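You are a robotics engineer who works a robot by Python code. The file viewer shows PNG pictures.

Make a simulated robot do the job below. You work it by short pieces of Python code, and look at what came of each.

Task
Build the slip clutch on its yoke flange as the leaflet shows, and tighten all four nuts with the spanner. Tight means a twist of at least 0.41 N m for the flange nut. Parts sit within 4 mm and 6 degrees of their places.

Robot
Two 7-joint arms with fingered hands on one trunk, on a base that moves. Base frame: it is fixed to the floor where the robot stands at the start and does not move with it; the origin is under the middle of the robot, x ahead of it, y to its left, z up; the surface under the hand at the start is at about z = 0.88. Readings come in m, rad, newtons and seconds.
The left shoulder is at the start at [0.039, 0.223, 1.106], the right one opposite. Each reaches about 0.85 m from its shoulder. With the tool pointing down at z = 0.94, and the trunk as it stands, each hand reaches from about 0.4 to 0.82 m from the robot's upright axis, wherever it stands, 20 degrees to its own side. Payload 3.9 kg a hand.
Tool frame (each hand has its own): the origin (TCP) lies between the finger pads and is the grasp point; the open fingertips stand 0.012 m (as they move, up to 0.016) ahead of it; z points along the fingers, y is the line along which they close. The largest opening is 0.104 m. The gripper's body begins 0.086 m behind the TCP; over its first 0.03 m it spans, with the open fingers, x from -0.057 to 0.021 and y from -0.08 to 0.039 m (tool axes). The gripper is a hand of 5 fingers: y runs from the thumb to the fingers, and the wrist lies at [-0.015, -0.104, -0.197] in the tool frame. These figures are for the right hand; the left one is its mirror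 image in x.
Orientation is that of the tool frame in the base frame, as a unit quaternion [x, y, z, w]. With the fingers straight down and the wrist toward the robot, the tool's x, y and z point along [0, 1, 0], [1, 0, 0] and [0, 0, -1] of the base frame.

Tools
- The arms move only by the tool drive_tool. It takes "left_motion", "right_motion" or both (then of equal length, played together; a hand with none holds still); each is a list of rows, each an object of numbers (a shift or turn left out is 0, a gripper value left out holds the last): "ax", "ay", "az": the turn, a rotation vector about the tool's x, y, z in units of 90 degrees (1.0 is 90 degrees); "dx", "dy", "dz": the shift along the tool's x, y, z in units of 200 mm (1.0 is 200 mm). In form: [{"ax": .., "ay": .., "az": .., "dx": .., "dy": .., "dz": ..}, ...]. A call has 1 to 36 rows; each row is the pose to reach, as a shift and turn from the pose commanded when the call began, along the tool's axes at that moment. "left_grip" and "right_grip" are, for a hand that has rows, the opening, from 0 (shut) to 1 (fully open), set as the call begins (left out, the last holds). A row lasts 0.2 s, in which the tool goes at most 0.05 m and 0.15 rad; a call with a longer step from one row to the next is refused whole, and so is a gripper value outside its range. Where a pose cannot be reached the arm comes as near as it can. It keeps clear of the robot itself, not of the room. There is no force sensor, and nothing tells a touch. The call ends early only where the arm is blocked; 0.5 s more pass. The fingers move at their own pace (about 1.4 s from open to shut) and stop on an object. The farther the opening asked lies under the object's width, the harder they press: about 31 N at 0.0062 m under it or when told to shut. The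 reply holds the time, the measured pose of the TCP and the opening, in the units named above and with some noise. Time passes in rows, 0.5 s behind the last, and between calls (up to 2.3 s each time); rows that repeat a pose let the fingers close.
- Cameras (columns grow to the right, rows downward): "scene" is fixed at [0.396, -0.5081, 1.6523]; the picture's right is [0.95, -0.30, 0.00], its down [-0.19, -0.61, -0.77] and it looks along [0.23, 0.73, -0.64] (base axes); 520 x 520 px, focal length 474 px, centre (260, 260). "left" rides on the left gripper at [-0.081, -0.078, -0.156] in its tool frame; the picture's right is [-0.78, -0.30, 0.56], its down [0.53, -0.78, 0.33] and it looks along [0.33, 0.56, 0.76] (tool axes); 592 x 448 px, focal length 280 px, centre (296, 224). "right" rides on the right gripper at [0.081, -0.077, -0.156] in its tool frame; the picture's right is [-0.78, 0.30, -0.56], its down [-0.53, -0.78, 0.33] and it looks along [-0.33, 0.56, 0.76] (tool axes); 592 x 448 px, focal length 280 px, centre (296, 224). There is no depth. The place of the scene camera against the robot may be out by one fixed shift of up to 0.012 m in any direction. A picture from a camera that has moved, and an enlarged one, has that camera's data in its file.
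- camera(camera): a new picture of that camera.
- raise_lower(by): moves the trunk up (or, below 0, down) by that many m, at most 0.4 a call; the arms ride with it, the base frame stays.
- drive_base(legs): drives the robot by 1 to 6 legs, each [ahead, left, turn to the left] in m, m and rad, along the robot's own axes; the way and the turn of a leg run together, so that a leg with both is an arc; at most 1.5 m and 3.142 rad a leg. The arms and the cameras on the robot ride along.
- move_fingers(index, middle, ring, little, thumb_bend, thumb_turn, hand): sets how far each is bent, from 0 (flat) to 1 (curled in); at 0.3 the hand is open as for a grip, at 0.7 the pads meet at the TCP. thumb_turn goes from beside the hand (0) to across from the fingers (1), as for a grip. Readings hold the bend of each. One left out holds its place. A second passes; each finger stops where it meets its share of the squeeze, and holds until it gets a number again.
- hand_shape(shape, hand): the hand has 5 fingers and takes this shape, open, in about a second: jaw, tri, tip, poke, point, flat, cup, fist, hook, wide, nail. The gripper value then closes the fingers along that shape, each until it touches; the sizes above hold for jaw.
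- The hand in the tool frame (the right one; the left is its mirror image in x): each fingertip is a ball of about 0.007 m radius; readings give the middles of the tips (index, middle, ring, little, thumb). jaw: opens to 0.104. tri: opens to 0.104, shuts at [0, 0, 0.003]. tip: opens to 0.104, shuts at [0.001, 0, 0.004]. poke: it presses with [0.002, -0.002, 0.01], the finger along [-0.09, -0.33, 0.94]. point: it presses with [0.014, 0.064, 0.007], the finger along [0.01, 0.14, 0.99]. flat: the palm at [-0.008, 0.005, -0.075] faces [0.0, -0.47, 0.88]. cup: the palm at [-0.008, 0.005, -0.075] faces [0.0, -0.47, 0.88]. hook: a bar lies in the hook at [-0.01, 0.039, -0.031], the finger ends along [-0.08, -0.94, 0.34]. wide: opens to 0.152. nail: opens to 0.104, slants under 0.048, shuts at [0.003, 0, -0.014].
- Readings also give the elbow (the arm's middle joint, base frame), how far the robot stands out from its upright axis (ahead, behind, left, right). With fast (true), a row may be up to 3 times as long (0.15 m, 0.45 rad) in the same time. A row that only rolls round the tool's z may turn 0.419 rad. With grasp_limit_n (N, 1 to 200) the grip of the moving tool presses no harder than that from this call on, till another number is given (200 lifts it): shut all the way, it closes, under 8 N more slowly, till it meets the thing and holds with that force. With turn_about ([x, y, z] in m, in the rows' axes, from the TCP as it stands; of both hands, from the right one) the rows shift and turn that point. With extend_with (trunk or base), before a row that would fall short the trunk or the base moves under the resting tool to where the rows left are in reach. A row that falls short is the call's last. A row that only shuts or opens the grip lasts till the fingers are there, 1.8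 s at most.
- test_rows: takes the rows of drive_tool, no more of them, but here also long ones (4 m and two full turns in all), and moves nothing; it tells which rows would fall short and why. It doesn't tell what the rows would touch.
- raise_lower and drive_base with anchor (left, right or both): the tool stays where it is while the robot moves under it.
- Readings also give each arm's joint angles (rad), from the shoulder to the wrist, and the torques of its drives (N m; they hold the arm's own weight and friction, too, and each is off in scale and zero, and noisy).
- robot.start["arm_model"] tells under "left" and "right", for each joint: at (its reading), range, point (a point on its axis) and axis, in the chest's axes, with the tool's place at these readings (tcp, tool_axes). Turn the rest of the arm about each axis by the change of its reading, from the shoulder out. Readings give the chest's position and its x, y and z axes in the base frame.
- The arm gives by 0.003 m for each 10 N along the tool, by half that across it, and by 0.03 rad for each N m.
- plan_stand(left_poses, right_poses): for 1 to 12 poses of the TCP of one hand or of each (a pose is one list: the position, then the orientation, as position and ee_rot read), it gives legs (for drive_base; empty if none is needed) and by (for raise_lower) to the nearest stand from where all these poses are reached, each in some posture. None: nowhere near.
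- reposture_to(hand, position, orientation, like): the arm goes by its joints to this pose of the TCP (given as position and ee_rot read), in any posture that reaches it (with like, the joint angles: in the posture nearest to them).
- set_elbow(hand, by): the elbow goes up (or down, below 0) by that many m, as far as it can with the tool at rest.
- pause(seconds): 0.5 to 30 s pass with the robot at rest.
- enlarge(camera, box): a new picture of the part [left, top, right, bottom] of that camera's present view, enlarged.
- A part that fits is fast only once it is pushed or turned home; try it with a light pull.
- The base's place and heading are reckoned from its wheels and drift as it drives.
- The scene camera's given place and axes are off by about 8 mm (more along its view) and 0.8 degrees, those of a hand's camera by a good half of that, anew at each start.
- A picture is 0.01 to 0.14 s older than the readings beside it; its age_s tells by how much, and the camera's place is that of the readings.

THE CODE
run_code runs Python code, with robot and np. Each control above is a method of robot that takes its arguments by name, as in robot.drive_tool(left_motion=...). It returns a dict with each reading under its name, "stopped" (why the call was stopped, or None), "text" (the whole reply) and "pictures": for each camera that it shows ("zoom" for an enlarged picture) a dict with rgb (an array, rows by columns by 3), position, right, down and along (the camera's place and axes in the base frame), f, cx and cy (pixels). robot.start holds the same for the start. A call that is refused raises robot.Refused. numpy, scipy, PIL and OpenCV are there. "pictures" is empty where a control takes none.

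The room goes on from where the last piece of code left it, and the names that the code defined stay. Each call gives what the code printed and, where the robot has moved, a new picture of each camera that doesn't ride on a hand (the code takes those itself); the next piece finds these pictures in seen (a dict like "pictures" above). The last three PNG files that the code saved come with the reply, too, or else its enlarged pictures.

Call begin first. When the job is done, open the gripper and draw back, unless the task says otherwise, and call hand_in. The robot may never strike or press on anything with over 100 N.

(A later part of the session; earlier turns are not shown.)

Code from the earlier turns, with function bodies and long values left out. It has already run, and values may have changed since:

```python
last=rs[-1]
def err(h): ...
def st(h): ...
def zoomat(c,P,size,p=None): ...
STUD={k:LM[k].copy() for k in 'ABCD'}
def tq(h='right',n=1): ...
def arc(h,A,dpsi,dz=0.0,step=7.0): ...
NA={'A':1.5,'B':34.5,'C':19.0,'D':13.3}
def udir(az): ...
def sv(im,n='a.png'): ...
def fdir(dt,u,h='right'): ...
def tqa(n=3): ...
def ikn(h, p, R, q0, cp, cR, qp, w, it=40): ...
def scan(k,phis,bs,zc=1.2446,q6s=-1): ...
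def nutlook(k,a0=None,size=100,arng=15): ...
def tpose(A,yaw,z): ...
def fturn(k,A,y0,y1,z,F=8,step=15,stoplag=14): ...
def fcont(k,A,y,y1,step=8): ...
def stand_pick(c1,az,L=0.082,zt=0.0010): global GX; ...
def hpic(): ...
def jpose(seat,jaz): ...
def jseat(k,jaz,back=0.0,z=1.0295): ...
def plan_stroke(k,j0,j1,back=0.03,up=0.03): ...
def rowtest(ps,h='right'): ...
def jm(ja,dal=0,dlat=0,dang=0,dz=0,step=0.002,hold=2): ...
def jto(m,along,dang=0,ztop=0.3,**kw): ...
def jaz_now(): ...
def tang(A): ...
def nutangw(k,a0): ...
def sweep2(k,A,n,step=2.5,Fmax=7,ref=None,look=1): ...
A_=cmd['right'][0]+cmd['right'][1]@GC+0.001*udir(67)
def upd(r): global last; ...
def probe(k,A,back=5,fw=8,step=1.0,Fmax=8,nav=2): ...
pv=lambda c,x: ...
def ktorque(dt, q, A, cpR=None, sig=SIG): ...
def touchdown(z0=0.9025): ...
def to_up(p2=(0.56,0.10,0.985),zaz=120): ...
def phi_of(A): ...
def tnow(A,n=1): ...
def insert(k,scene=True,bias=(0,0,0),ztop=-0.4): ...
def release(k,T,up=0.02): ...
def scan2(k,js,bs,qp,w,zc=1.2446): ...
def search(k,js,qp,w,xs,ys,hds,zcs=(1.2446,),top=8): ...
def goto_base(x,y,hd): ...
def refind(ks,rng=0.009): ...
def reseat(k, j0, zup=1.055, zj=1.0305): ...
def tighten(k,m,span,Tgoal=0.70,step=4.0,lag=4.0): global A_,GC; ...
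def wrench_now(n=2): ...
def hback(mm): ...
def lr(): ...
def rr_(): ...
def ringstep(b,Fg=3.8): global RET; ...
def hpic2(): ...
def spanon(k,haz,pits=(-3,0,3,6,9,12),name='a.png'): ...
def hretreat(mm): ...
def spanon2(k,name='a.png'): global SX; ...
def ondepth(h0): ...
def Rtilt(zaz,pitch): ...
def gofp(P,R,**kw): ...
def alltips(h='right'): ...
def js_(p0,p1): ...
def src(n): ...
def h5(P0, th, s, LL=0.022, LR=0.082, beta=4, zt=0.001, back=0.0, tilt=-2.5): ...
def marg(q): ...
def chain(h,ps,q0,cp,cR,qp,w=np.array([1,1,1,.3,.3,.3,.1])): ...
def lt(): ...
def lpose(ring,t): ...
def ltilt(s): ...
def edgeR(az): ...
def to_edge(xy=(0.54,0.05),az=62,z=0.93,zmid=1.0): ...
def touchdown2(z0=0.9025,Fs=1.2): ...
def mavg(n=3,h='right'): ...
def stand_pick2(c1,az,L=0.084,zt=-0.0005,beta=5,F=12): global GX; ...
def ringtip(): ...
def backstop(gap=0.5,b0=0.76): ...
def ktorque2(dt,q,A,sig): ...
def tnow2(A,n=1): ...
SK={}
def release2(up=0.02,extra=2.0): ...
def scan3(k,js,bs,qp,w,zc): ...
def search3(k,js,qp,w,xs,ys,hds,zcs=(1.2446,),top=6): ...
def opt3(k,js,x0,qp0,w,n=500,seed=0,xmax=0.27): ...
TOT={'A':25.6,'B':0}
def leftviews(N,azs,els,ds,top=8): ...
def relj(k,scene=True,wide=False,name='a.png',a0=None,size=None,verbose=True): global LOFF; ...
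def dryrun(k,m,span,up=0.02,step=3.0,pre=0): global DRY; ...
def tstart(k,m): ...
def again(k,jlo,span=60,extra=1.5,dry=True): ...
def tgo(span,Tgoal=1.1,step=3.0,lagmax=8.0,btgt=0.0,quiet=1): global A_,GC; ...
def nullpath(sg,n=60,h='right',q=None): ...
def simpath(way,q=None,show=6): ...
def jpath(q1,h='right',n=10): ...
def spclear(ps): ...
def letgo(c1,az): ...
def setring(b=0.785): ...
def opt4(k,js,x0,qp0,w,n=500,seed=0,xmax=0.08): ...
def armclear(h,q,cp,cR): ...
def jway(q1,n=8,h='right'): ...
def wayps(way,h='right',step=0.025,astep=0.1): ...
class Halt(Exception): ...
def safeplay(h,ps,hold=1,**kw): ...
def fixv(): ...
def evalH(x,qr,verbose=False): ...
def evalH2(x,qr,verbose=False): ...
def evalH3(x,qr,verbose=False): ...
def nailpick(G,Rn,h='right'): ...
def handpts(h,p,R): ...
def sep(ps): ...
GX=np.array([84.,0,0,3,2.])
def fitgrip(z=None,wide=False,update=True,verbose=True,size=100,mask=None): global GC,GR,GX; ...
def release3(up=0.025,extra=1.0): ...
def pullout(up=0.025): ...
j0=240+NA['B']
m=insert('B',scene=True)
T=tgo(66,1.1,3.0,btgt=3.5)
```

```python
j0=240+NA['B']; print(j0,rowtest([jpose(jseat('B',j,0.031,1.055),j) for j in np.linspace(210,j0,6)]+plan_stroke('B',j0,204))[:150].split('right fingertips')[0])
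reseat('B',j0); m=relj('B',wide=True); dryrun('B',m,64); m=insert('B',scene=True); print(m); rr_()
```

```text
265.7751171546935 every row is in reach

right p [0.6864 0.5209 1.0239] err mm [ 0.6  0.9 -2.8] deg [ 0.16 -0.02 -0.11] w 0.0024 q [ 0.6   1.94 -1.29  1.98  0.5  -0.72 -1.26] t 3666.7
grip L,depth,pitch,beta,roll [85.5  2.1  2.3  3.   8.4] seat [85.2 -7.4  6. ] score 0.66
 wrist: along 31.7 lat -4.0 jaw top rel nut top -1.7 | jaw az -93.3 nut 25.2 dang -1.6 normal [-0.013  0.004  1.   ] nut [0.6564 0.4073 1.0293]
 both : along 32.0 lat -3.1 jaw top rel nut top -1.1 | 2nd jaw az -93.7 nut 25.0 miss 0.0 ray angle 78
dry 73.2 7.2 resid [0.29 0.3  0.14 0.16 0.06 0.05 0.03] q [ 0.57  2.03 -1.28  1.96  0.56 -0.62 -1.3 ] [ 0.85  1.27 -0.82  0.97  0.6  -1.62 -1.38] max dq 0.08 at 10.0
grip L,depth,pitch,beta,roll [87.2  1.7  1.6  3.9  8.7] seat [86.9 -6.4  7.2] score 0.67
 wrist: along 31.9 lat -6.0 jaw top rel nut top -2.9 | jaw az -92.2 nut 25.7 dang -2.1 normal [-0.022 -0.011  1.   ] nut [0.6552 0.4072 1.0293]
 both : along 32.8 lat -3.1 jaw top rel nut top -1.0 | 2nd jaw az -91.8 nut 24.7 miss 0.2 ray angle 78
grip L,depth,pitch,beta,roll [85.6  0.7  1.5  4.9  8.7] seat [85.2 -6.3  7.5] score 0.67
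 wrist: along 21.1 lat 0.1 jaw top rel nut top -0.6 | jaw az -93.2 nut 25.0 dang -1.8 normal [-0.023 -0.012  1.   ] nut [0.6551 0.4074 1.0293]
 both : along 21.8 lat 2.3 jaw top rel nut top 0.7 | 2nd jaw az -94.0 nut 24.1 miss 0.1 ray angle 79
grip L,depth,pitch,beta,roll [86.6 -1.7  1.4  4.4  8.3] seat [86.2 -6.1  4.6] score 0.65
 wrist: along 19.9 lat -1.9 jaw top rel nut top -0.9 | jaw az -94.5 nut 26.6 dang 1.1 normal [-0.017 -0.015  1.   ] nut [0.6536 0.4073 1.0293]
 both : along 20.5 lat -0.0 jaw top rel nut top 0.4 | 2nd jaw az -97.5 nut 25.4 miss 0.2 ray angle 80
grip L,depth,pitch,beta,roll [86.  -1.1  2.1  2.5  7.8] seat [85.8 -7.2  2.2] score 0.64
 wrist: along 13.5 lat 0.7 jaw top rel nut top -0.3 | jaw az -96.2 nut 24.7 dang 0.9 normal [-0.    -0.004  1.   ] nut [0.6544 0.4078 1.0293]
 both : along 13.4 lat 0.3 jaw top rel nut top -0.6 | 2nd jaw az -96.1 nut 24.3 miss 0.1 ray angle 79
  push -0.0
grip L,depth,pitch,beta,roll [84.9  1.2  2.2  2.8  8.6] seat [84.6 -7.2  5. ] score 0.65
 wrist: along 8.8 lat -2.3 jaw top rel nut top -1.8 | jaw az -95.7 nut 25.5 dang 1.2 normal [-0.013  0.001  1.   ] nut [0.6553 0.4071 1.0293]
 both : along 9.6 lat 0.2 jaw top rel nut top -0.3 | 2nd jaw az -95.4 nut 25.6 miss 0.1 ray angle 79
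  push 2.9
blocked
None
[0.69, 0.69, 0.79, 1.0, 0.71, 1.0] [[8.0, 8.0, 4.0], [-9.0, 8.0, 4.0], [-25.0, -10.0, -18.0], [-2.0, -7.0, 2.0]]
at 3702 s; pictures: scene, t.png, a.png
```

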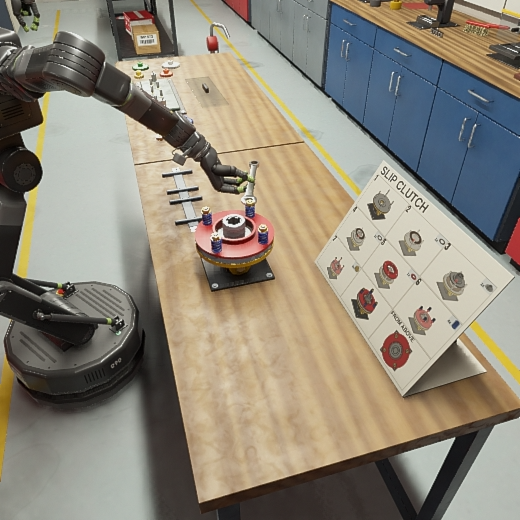

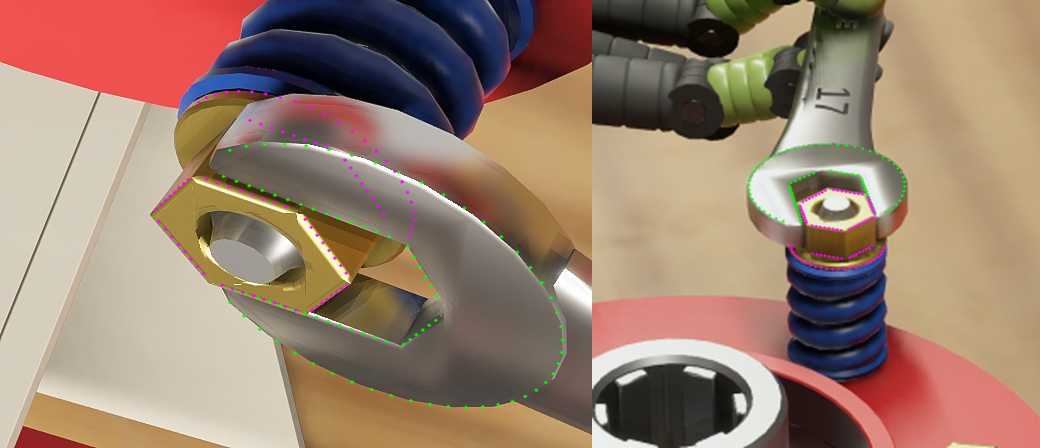

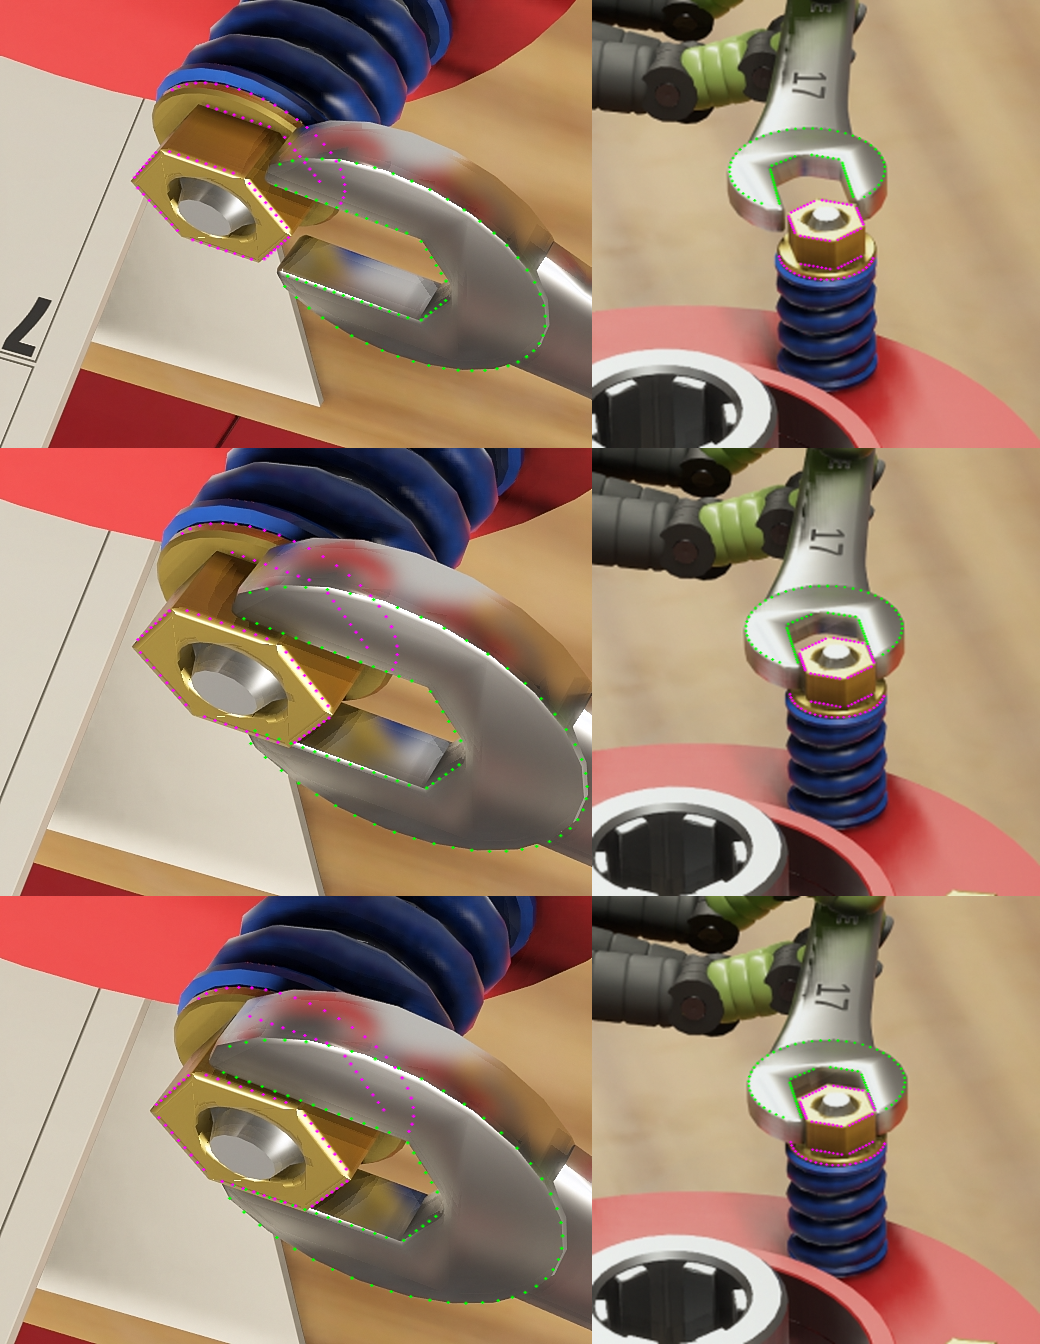

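```python
import datetime
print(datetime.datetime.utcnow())
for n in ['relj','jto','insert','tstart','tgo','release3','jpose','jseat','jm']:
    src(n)
st()
```

```text
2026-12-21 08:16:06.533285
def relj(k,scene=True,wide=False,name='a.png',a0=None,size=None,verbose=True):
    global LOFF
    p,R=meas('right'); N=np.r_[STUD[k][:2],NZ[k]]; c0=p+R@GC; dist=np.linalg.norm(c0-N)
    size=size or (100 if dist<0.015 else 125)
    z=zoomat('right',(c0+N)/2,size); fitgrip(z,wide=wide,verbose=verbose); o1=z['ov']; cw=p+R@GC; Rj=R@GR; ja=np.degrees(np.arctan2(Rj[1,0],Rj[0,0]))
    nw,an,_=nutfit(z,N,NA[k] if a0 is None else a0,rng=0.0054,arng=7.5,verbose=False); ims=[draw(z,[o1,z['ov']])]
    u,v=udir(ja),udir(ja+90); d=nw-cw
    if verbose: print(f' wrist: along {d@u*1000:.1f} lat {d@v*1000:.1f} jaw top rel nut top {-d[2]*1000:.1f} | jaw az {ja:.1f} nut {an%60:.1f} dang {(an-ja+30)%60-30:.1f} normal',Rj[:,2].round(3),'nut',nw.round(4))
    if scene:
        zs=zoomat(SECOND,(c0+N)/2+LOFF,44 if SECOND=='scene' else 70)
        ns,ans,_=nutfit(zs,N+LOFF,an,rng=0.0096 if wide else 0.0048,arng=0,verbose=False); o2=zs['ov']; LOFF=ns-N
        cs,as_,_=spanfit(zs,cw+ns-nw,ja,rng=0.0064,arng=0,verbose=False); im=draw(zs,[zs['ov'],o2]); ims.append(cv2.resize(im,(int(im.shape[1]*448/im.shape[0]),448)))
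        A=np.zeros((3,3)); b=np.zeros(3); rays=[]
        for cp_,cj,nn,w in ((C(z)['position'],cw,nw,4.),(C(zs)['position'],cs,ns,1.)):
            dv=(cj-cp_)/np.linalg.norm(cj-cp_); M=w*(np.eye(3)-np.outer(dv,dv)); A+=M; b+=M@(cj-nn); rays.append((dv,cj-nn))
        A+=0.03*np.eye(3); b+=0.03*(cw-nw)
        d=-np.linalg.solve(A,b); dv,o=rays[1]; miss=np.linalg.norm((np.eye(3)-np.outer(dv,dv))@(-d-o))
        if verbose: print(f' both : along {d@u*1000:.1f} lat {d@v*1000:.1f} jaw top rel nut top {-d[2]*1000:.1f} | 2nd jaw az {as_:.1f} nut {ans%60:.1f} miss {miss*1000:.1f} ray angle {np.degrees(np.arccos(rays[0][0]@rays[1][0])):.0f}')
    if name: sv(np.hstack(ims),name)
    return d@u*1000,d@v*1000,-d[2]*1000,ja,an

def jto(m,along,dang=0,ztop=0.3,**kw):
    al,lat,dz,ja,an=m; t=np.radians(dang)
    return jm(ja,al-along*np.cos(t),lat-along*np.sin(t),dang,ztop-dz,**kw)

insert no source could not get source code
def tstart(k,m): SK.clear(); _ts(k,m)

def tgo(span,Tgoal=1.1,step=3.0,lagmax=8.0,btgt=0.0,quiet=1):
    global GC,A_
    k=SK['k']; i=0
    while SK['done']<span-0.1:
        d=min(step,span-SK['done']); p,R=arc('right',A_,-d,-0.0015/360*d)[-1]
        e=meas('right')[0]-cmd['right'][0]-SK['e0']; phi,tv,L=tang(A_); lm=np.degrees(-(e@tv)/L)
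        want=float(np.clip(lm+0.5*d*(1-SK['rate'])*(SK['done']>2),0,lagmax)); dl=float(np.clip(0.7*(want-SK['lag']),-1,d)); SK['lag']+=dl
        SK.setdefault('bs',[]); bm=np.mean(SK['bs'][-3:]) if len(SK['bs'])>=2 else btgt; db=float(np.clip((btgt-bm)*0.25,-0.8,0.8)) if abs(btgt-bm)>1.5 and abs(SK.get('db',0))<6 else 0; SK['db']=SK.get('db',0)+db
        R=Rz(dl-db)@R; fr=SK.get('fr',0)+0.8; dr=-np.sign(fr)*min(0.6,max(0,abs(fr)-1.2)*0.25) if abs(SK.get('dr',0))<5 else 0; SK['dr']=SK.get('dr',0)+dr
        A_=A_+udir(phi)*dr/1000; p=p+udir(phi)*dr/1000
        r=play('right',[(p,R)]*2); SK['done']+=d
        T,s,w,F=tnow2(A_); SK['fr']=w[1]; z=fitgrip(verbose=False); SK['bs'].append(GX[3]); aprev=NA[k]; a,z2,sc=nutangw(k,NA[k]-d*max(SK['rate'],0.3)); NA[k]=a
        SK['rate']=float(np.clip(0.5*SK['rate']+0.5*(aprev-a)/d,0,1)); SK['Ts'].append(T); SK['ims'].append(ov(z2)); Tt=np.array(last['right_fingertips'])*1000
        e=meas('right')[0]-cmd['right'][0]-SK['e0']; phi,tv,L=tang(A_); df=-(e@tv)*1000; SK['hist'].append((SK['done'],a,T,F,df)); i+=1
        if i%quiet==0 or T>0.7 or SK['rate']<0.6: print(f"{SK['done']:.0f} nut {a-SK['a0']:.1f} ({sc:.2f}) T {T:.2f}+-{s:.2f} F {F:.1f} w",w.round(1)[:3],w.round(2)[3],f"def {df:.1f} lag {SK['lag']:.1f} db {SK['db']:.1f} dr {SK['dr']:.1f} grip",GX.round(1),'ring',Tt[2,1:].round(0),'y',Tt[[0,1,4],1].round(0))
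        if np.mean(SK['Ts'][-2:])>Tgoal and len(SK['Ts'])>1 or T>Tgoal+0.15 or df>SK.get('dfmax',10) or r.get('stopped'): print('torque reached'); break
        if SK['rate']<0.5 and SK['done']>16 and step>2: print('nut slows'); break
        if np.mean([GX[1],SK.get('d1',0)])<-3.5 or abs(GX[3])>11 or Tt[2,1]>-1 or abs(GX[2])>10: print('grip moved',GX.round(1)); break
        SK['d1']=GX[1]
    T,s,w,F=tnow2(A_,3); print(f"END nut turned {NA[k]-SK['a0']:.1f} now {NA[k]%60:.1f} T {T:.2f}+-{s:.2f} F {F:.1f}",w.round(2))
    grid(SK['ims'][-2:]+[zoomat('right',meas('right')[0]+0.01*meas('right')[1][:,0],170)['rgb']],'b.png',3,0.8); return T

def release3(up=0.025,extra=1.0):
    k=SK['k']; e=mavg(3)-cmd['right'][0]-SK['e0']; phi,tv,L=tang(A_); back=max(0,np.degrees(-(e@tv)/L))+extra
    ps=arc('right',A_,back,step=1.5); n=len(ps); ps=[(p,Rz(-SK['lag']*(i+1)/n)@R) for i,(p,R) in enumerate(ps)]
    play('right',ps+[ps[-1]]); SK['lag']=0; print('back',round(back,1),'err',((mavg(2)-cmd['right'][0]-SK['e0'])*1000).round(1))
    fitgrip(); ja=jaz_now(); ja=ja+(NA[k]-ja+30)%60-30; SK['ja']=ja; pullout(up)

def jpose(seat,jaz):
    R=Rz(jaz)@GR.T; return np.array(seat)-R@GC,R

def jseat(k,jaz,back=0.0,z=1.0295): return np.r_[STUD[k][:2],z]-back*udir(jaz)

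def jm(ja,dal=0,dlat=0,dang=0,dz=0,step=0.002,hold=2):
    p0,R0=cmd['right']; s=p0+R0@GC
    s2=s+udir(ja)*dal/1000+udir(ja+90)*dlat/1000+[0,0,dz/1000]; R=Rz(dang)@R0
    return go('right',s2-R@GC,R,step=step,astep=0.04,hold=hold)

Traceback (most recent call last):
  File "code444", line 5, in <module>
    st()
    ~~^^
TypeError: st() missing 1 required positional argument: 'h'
at 3702 s; pictures: none, as the robot has not moved
```

```python
import inspect
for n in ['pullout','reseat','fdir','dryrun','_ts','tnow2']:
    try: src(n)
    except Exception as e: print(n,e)
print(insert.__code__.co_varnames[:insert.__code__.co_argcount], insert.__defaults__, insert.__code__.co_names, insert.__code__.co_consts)
st('right')
m=relj('B')
print(m, NA, GX)
z=zoomat('scene',np.r_[STUD['B'][:2],1.029],80); sv(z['rgb'],'b.png')
z=zoomat('right',np.r_[STUD['B'][:2],1.029],100); sv(z['rgb'],'c.png')
```

```text
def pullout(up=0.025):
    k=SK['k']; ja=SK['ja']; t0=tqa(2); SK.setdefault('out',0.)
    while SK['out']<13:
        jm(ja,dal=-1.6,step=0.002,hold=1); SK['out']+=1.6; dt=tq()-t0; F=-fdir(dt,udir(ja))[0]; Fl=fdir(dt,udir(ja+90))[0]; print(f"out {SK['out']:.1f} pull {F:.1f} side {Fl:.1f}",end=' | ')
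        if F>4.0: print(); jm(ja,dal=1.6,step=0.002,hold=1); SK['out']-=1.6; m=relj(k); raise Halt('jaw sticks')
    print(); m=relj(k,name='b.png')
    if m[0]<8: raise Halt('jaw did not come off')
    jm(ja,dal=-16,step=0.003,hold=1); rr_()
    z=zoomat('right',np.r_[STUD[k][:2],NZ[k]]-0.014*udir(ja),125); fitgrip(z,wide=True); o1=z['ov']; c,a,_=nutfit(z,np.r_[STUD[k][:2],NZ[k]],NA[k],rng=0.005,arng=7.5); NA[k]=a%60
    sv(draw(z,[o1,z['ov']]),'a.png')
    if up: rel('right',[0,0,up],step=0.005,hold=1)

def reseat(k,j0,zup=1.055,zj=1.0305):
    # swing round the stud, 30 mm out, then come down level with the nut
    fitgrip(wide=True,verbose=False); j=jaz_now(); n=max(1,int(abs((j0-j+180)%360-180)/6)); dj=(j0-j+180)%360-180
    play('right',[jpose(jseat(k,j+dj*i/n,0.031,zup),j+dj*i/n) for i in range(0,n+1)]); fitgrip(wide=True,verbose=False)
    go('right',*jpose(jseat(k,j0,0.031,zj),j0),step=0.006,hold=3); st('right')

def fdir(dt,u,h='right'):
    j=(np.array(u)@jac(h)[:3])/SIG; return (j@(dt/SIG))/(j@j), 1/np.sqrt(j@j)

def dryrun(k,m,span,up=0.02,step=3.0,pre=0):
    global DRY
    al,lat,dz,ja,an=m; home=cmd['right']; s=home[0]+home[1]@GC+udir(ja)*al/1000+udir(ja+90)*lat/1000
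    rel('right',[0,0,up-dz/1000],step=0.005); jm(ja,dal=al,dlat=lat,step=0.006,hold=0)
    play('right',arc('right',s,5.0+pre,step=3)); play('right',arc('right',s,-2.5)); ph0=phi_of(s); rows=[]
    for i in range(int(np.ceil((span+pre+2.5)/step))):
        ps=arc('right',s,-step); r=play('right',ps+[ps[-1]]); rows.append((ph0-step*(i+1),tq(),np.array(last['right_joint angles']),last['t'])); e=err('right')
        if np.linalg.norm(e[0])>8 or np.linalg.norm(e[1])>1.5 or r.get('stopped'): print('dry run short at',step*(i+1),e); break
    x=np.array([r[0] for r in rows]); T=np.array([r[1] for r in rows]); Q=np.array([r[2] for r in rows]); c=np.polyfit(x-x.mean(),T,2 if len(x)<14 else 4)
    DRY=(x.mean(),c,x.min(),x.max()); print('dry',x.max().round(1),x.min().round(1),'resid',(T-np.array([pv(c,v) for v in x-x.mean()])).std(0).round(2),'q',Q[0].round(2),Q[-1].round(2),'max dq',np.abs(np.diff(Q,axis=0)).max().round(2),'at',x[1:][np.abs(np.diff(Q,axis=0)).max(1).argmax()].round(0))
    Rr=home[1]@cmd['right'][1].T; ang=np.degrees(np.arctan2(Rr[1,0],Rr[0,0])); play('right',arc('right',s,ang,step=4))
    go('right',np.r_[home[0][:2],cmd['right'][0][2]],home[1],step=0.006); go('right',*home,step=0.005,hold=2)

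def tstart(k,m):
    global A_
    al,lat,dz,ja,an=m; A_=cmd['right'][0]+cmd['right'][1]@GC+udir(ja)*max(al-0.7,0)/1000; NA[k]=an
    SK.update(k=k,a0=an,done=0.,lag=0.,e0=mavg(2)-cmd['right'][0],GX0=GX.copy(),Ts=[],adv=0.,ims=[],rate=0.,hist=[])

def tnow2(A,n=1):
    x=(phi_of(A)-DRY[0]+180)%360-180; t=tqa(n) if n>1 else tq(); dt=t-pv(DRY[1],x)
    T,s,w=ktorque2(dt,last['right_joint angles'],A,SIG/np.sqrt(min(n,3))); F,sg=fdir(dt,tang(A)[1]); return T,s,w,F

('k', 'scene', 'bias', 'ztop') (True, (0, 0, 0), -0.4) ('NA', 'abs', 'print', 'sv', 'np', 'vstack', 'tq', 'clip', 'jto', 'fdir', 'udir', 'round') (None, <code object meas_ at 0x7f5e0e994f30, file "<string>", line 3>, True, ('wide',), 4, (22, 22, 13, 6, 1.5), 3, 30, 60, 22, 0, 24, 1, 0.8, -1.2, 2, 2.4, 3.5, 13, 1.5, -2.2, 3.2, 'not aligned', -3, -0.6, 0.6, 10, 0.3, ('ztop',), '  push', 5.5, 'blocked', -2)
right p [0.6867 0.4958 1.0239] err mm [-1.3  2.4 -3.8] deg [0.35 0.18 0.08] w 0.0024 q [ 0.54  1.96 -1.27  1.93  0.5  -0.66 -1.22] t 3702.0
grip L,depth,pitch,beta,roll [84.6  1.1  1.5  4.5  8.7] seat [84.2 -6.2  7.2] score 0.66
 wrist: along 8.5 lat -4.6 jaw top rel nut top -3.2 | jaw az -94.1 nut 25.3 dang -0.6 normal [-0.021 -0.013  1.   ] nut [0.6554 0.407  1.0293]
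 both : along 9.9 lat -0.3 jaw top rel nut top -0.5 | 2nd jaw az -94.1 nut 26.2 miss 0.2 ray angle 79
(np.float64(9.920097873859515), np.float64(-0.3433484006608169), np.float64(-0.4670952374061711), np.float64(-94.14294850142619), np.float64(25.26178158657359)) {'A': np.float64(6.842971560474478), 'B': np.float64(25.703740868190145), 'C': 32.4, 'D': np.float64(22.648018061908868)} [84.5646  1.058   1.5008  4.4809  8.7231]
at 3702 s; pictures: a.png, b.png, c.png
```

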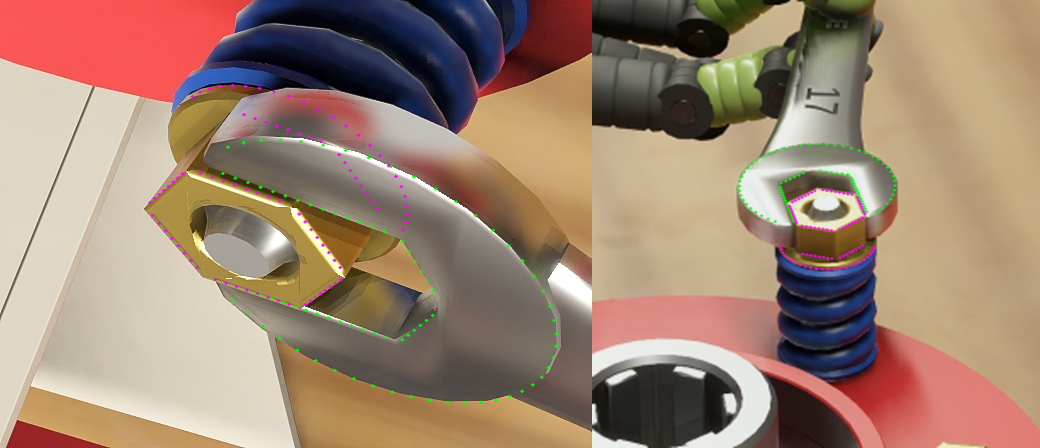

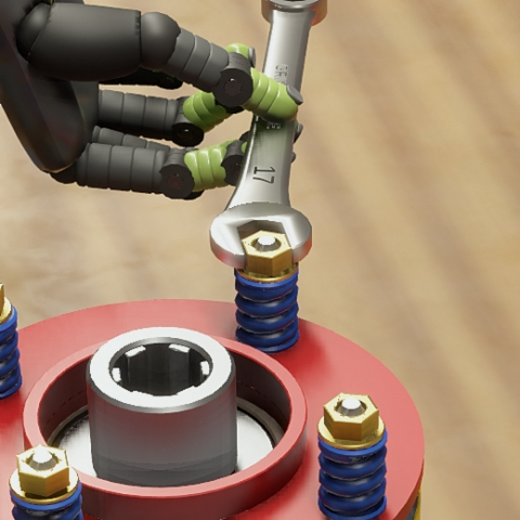

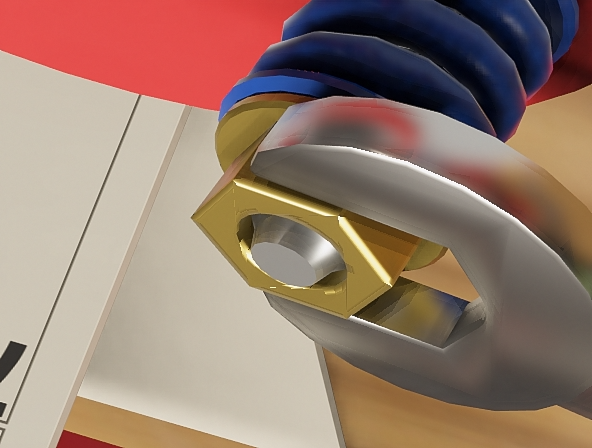

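```python
ja=m[3]; t0=tqa(2)
for i in range(3):
    jm(ja,dal=-1.8,step=0.002,hold=1); dt=tq()-t0
    print('pull',np.round(-fdir(dt,udir(ja))[0],1),'side',np.round(fdir(dt,udir(ja+90))[0],1),'z',np.round(fdir(dt,[0,0,1])[0],1),err('right'))
m=relj('B'); st('right')
```

```text
pull 1.4 side 0.7 z -0.4 (array([-1.7949,  1.8384, -1.8059]), array([0.2748, 0.1301, 0.0385]))
pull 4.2 side 3.7 z -0.3 (array([-1.725 ,  0.5431, -2.2059]), array([ 0.2407,  0.0319, -0.2118]))
pull 3.5 side 2.2 z -0.9 (array([-0.455 ,  0.7478, -1.9059]), array([0.2127, 0.0878, 0.0849]))
grip L,depth,pitch,beta,roll [85.2 -0.5  1.5  2.5  8.2] seat [85.1 -6.1  2.7] score 0.68
 wrist: along 12.9 lat -0.1 jaw top rel nut top -0.6 | jaw az -96.1 nut 25.8 dang 1.9 normal [-0.012 -0.01   1.   ] nut [0.6558 0.407  1.0293]
 both : along 13.1 lat 0.2 jaw top rel nut top -0.3 | 2nd jaw az -97.1 nut 28.3 miss 0.2 ray angle 79
right p [0.6879 0.4995 1.0258] err mm [-0.5  0.7 -1.9] deg [0.21 0.09 0.08] w 0.0021 q [ 0.53  1.96 -1.26  1.94  0.51 -0.68 -1.22] t 3705.4
at 3705 s; pictures: scene, a.png
```

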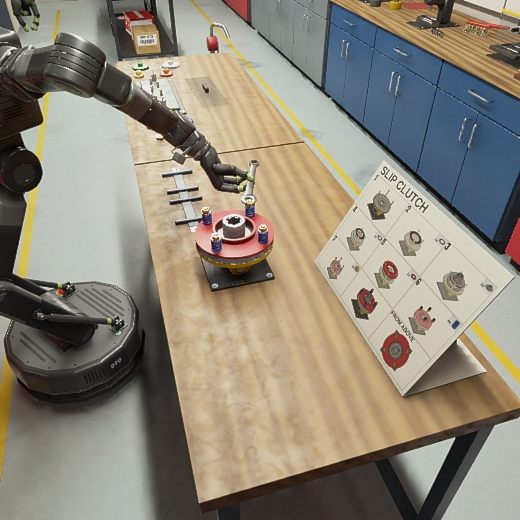

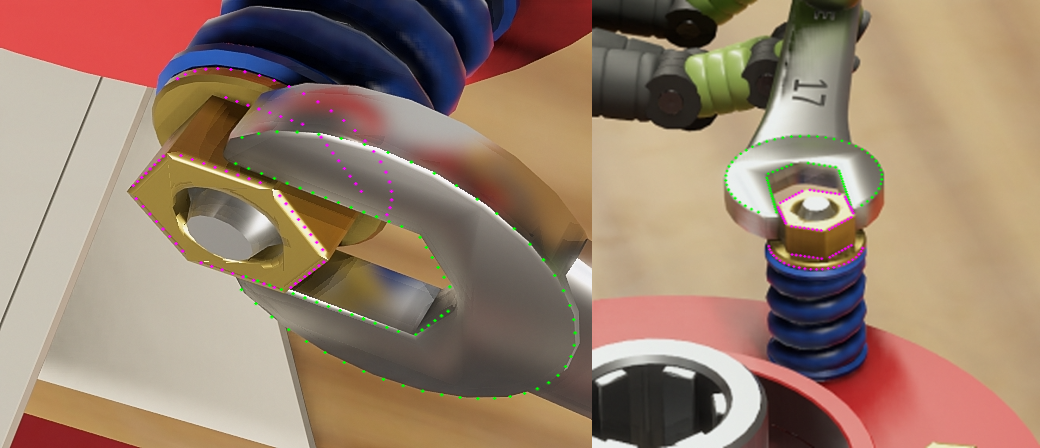

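```python
jm(m[3],dang=2.0,dz=1.0,step=0.002,hold=2)
m=relj('B',name='c.png'); ja=m[3]; t0=tqa(2)
for i in range(4):
    jm(ja,dal=1.8,step=0.002,hold=1); dt=tq()-t0; F=fdir(dt,udir(ja))[0]
    print('push',np.round(F,1),'side',np.round(fdir(dt,udir(ja+90))[0],1),'z',np.round(fdir(dt,[0,0,1])[0],1),err('right'))
    if F>6.5: break
m=relj('B'); st('right')
```

```text
grip L,depth,pitch,beta,roll [87.7 -0.2  1.1  1.   7.2] seat [87.6 -5.7  0.9] score 0.64
 wrist: along 12.6 lat 0.9 jaw top rel nut top 1.1 | jaw az -95.6 nut 26.6 dang 2.1 normal [ 0.005 -0.021  1.   ] nut [0.6536 0.4067 1.0293]
 both : along 12.5 lat 0.5 jaw top rel nut top 0.9 | 2nd jaw az -93.3 nut 24.4 miss 0.3 ray angle 78
push 0.1 side 0.1 z 0.2 (array([-1.3854,  1.4171, -2.9059]), array([0.3537, 0.1258, 0.174 ]))
push 0.0 side 0.3 z 0.3 (array([-1.8113,  2.5086, -0.5059]), array([0.4625, 0.0972, 0.1877]))
push 0.3 side -0.0 z 0.1 (array([-1.2372,  1.2002, -3.0059]), array([0.4625, 0.0972, 0.1877]))
push 0.2 side 0.2 z 0.2 (array([-0.463 ,  0.6917, -0.6059]), array([0.4012, 0.0538, 0.2355]))
grip L,depth,pitch,beta,roll [85.2 -0.6  1.7  0.7  6.7] seat [85.  -6.5  0. ] score 0.63
 wrist: along 6.2 lat 2.8 jaw top rel nut top 2.2 | jaw az -95.7 nut 25.2 dang 0.9 normal [ 0.016 -0.015  1.   ] nut [0.6565 0.4071 1.0293]
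 both : along 5.6 lat 0.3 jaw top rel nut top 0.8 | 2nd jaw az -93.5 nut 26.9 miss 0.5 ray angle 77
right p [0.6844 0.4933 1.0281] err mm [-0.5  0.7 -0.6] deg [0.4  0.05 0.24] w 0.0021 q [ 0.54  1.99 -1.3   1.94  0.47 -0.61 -1.22] t 3709.1
at 3709 s; pictures: scene, c.png, a.png
```

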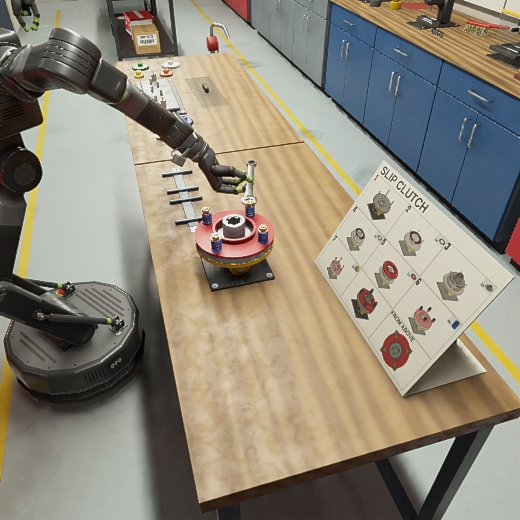

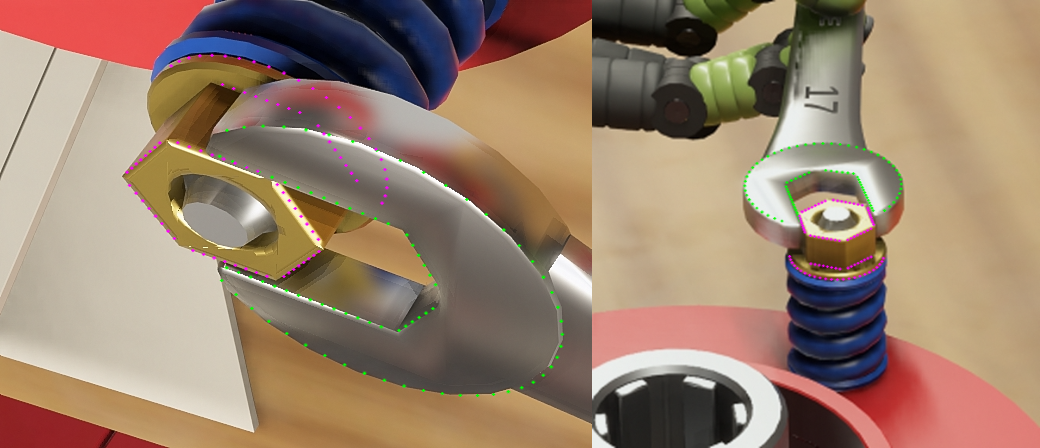

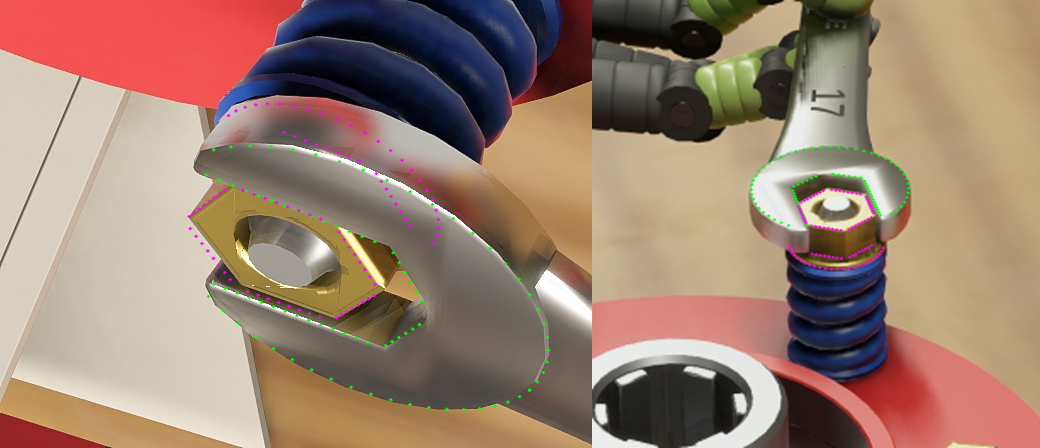

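```python
ja=m[3]
for i in range(2):
    jm(ja,dal=2.1,dz=-0.3,step=0.002,hold=1); dt=tq()-t0; F=fdir(dt,udir(ja))[0]
    print('push',np.round(F,1),'side',np.round(fdir(dt,udir(ja+90))[0],1),'z',np.round(fdir(dt,[0,0,1])[0],1),err('right'))
    if F>5: break
m=relj('B'); st('right'); print(np.array(last['right_fingertips']).round(4))
```

```text
push 0.3 side -0.1 z 0.2 (array([-1.3531,  1.9812, -1.3059]), array([0.4012, 0.0538, 0.2355]))
push 0.3 side -0.1 z 0.2 (array([ 0.0568,  3.2707, -1.7059]), array([0.4012, 0.0538, 0.2355]))
grip L,depth,pitch,beta,roll [85.9 -0.   1.2  0.4  7.7] seat [85.8 -5.7  0.1] score 0.65
 wrist: along 2.3 lat -0.6 jaw top rel nut top -0.3 | jaw az -96.1 nut 26.9 dang 3.0 normal [-0.002 -0.017  1.   ] nut [0.6534 0.409  1.0293]
 both : along 2.6 lat 0.5 jaw top rel nut top 0.4 | 2nd jaw az -94.4 nut 28.2 miss 0.0 ray angle 77
right p [0.6845 0.4917 1.0264] err mm [ 0.1  3.3 -1.7] deg [0.4  0.05 0.24] w 0.0021 q [ 0.54  1.99 -1.3   1.94  0.47 -0.6  -1.21] t 3710.4
[[ 0.0077  0.0084  0.0043]
 [-0.0089  0.0079  0.0045]
 [-0.0253 -0.0104 -0.0181]
 [-0.0361 -0.0047 -0.0704]
 [-0.0008 -0.0069  0.0021]]
at 3710 s; pictures: scene, a.png
```

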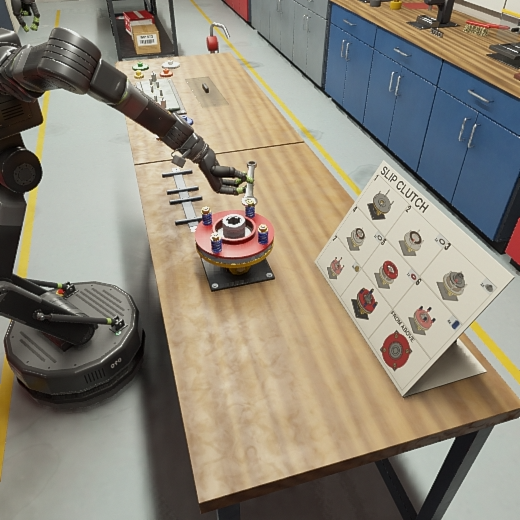

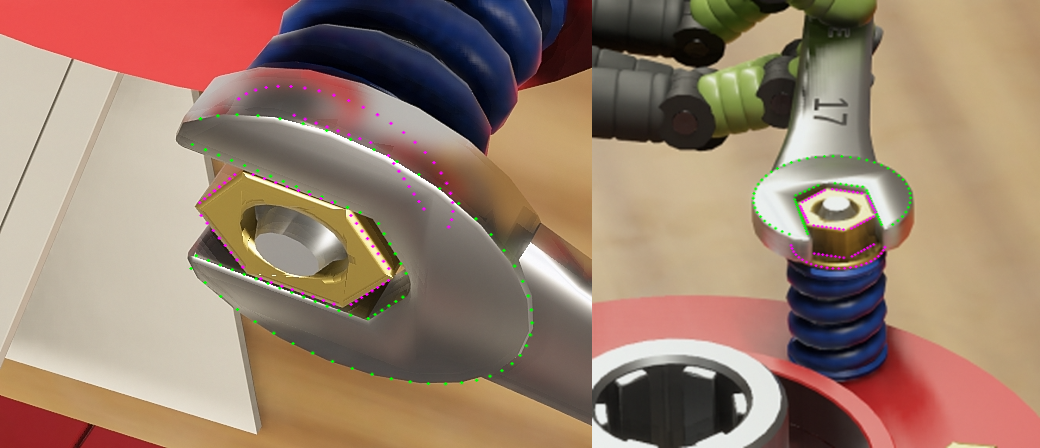

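```python
jm(m[3],dal=1.0,step=0.002,hold=1); m=relj('B',name=None)
tstart('B',m); T=tgo(60,1.1,3.0,btgt=3.5)
```

```text
grip L,depth,pitch,beta,roll [84.5  1.3  2.8  2.8  7.6] seat [84.2 -8.   5. ] score 0.66
 wrist: along 2.1 lat 0.9 jaw top rel nut top 0.8 | jaw az -93.6 nut 25.2 dang -1.2 normal [0.005 0.003 1.   ] nut [0.6573 0.4067 1.0293]
 both : along 1.7 lat -0.2 jaw top rel nut top 0.1 | 2nd jaw az -94.5 nut 26.7 miss 0.0 ray angle 77
3 nut -0.6 (0.54) T 0.03+-0.11 F 2.2 w [ 1.1 -1.8  0.8] -0.07 def -1.1 lag 0.0 db 0.0 dr 0.0 grip [86.8  0.3  1.9  2.9  8.3] ring [-10. -18.] y [ 8.  8. -7.]
6 nut -1.8 (0.56) T 0.43+-0.11 F 5.0 w [ 5.5 -1.8 -0.3] -0.05 def 1.6 lag 0.4 db 0.0 dr 0.0 grip [86.1  0.8  1.   2.5  7.4] ring [-10. -18.] y [ 8.  8. -6.]
9 nut -4.5 (0.56) T 0.40+-0.11 F 5.0 w [ 4.8 -1.1  0.2] -0.02 def 1.2 lag 1.6 db 0.0 dr 0.0 grip [85.8 -0.2  1.2  2.   7.6] ring [-10. -18.] y [ 8.  8. -6.]
12 nut -6.7 (0.56) T 0.40+-0.11 F 5.3 w [ 5.1 -0.8  0.1] -0.04 def 2.6 lag 1.5 db 0.0 dr 0.0 grip [84.3  0.3  1.5  3.9  7.8] ring [-10. -18.] y [ 8.  8. -6.]
15 nut -9.1 (0.56) T 0.46+-0.11 F 4.3 w [ 5.6 -1.6 -0.9] -0.03 def 4.4 lag 2.0 db 0.0 dr 0.0 grip [85.3  2.1  2.8  2.6  7.7] ring [-10. -18.] y [ 8.  8. -7.]
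18 nut -12.5 (0.55) T 0.40+-0.11 F 4.5 w [ 5.4 -1.9 -0.6] -0.07 def 3.6 lag 2.9 db 0.0 dr 0.0 grip [85.4  0.1  1.3  1.7  7.6] ring [-10. -18.] y [ 8.  8. -7.]
21 nut -15.4 (0.56) T 0.58+-0.10 F 5.8 w [ 7.  -0.7 -1. ] -0.02 def 3.6 lag 2.6 db 0.0 dr 0.0 grip [83.7  1.   1.8  2.5  7.9] ring [-10. -18.] y [ 8.  8. -6.]
24 nut -18.8 (0.55) T 0.44+-0.10 F 5.2 w [ 5.7 -1.3 -0.3] -0.05 def 3.3 lag 2.5 db 0.0 dr 0.0 grip [86.6  1.1  1.2  4.1  7.7] ring [-10. -18.] y [ 8.  8. -6.]
27 nut -21.3 (0.55) T 0.69+-0.10 F 5.8 w [ 7.8 -0.1 -1.8] 0.02 def 3.5 lag 2.3 db 0.0 dr 0.0 grip [85.8  1.1  1.9  2.3  7.5] ring [-10. -18.] y [ 8.  8. -6.]
30 nut -24.1 (0.55) T 0.54+-0.10 F 5.6 w [ 5.9  0.4 -0.2] 0.03 def 3.6 lag 2.4 db 0.0 dr 0.0 grip [86.4  1.5  2.8  2.4  8.4] ring [-10. -18.] y [ 8.  8. -6.]
33 nut -27.5 (0.51) T 0.48+-0.10 F 5.3 w [ 5.9  0.6 -0.5] -0.03 def 3.0 lag 2.5 db 0.0 dr 0.0 grip [85.4  0.8  2.2  2.3  7.4] ring [-10. -18.] y [ 8.  8. -6.]
36 nut -29.9 (0.54) T 0.45+-0.10 F 4.8 w [ 5.3 -1.1 -0.2] -0.01 def 2.7 lag 2.1 db 0.0 dr -0.1 grip [86.2  1.7  2.   4.4  8.1] ring [-10. -18.] y [ 8.  8. -6.]
39 nut -33.0 (0.55) T 0.67+-0.10 F 5.8 w [ 6.8 -1.1 -0.6] 0.08 def 2.6 lag 2.0 db 0.0 dr -0.1 grip [86.1  1.5  2.1  2.5  8. ] ring [-10. -18.] y [ 8.  8. -6.]
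42 nut -36.1 (0.55) T 0.61+-0.09 F 6.6 w [ 7.   0.1 -0.3] 0.0 def 3.1 lag 1.8 db 0.0 dr -0.1 grip [85.5  0.6  1.8  3.1  7.5] ring [-10. -18.] y [ 8.  8. -6.]
45 nut -38.6 (0.56) T 0.55+-0.09 F 5.7 w [ 6.4 -0.  -0.8] -0.01 def 2.7 lag 2.0 db 0.0 dr -0.1 grip [85.8 -0.1  1.7  3.2  7.5] ring [-10. -18.] y [ 8.  8. -6.]
48 nut -41.5 (0.57) T 0.61+-0.09 F 7.4 w [7.1 0.3 0.3] -0.02 def 3.9 lag 2.0 db 0.0 dr -0.1 grip [87.1  1.7  2.3  3.4  7.9] ring [-10. -18.] y [ 8.  8. -6.]
51 nut -43.5 (0.56) T 0.71+-0.09 F 7.2 w [ 8.2  0.3 -0.9] -0.01 def 3.7 lag 2.4 db 0.0 dr -0.1 grip [86.3  1.2  2.2  4.1  8.1] ring [-10. -18.] y [ 8.  8. -6.]
54 nut -48.0 (0.58) T 0.58+-0.09 F 5.8 w [ 6.4  0.4 -0.5] 0.02 def 3.7 lag 2.6 db 0.0 dr -0.1 grip [85.2  1.6  1.5  4.1  7.8] ring [-10. -18.] y [ 8.  8. -6.]
57 nut -49.8 (0.57) T 0.68+-0.09 F 6.7 w [ 7.6  0.5 -0.7] 0.03 def 4.7 lag 2.5 db 0.0 dr -0.1 grip [85.1  1.8  1.8  4.2  7.9] ring [-10. -18.] y [ 8.  8. -6.]
60 nut -52.1 (0.55) T 0.61+-0.09 F 7.1 w [ 6.9 -0.7  0.4] 0.02 def 4.0 lag 3.1 db 0.0 dr -0.1 grip [83.3  2.2  1.   4.6  8. ] ring [-10. -18.] y [ 8.  8. -6.]
END nut turned -52.1 now 33.1 T 0.51+-0.07 F 5.5 [ 5.97 -0.92  0.09 -0.01  0.09  0.  ]
at 3726 s; pictures: scene, b.png
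```

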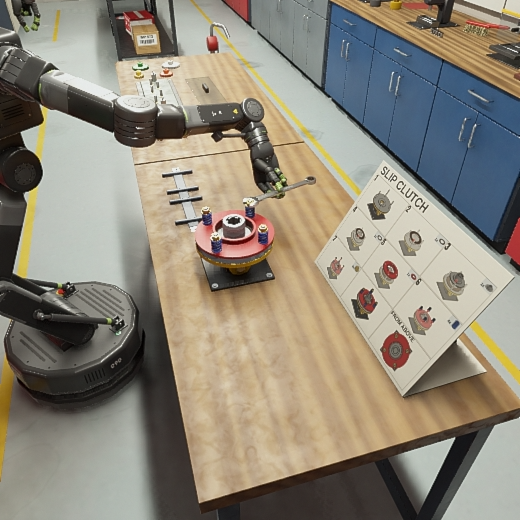

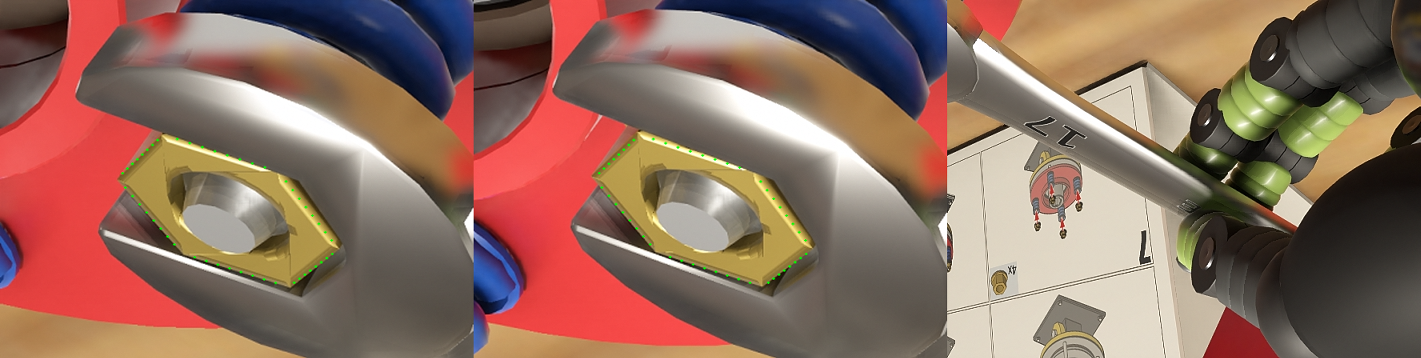

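```python
print(phi_of(A_),DRY[2:],jaz_now(),TOT, NA); st('right'); print(marg(last['right_joint angles']) if 1 else '')
ps=arc('right',A_,-9,step=3)
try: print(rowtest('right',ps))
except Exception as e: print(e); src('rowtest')
```

```text
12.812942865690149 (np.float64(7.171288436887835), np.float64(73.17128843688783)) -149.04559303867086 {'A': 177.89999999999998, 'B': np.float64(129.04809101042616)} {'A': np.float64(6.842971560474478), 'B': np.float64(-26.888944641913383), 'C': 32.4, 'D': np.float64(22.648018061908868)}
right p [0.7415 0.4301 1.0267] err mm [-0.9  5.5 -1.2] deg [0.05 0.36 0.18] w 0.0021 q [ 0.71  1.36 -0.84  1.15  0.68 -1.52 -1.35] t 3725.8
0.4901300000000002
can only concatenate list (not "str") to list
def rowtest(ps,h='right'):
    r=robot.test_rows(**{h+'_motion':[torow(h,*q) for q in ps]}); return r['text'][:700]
at 3726 s; pictures: none, as the robot has not moved
```

```python
T=tgo(66,1.1,1.5,btgt=3.5); st('right')
```

```text
62 nut -54.7 (0.56) T 0.48+-0.09 F 4.9 w [ 5.1 -0.4  0.1] 0.04 def 3.7 lag 2.3 db 0.0 dr -0.1 grip [86.8  1.7  1.1  3.6  7.9] ring [-10. -18.] y [ 8.  8. -6.]
63 nut -56.5 (0.53) T 0.49+-0.09 F 4.1 w [ 5.3 -0.9 -0.8] 0.03 def 3.9 lag 2.4 db 0.0 dr -0.1 grip [86.4 -0.5  1.8  3.2  7. ] ring [-10. -18.] y [ 8.  8. -6.]
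64 nut -57.8 (0.56) T 0.42+-0.09 F 4.0 w [ 5.2 -1.3 -0.9] -0.02 def 3.8 lag 2.5 db 0.0 dr -0.1 grip [86.2  0.1  1.8  3.4  7.6] ring [-10. -18.] y [ 8.  8. -6.]
66 nut -59.7 (0.56) T 0.48+-0.09 F 5.7 w [ 5.6 -0.5  0.3] 0.0 def 4.7 lag 2.6 db 0.0 dr -0.1 grip [85.4  2.2  2.   4.2  7.8] ring [-10. -18.] y [ 8.  8. -6.]
END nut turned -59.7 now 25.5 T 0.48+-0.07 F 4.7 [ 5.44 -0.64 -0.26  0.01  0.09  0.  ]
right p [0.7438 0.4214 1.0256] err mm [-0.2  5.6 -2.2] deg [0.06 0.38 0.35] w 0.002 q [ 0.79  1.27 -0.83  0.99  0.62 -1.56 -1.37] t 3729.2
at 3729 s; pictures: scene, b.png
```

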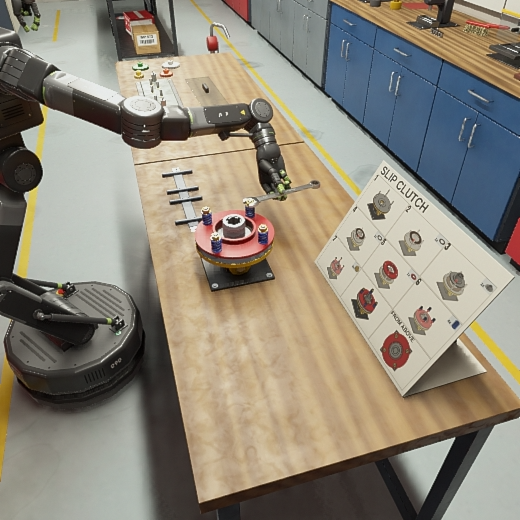

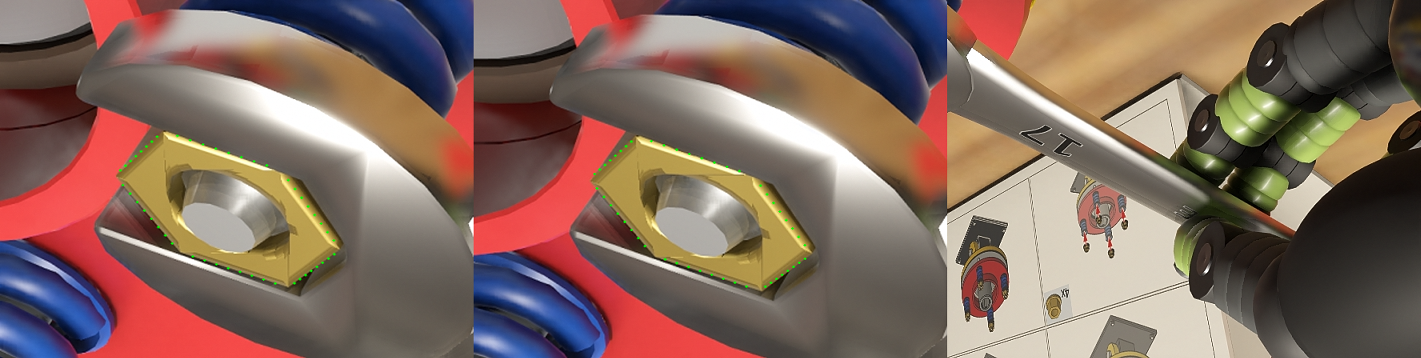

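```python
TOT['B']+=59.7
release3(0.025,extra=2.0); st('right'); print(NA,GX)
```

```text
back 4.1 err [ 3.5 -0.  -1.3]
grip L,depth,pitch,beta,roll [85.7  1.   1.8  3.1  8. ] seat [85.5 -6.7  5.2] score 0.73
out 1.6 pull 2.4 side 2.0 | out 3.2 pull 2.1 side 0.9 | out 4.8 pull 2.0 side 1.8 | out 6.4 pull 2.2 side 1.6 | out 8.0 pull 2.6 side 1.8 | out 9.6 pull 2.4 side 1.9 | out 11.2 pull 2.1 side 1.3 | out 12.8 pull 2.2 side 1.1 | out 14.4 pull 2.3 side 1.5 | 
grip L,depth,pitch,beta,roll [85.2  0.5  1.5  4.   7.6] seat [85.  -6.3  6.1] score 0.69
 wrist: along 13.5 lat -0.2 jaw top rel nut top 0.4 | jaw az -154.5 nut 24.9 dang -0.6 normal [-0.007 -0.003  1.   ] nut [0.6588 0.4096 1.0293]
 both : along 13.7 lat 0.5 jaw top rel nut top 0.8 | 2nd jaw az -151.8 nut 25.4 miss 0.1 ray angle 113
[0.69, 0.69, 0.79, 1.0, 0.71, 1.0] [[8.0, 8.0, 4.0], [-9.0, 8.0, 4.0], [-25.0, -10.0, -18.0], [-0.0, -6.0, 2.0]]
grip L,depth,pitch,beta,roll [85.1  0.6  1.3  2.5  7.9] seat [84.9 -6.   4. ] score 0.65
nut [0.6584 0.4097 1.0293] ang -34.7 score 0.6 axis [0. 0. 1.]
right p [0.7695 0.4372 1.0518] err mm [-1.   2.3 -1. ] deg [ 0.13  0.24 -0.18] w 0.002 q [ 0.93  1.19 -0.82  0.9   0.52 -1.6  -1.47] t 3740.7
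{'A': np.float64(6.842971560474478), 'B': np.float64(25.27054290418674), 'C': 32.4, 'D': np.float64(22.648018061908868)} [85.1013  0.6486  1.3386  2.5138  7.8675]
at 3741 s; pictures: scene, b.png, a.png
```

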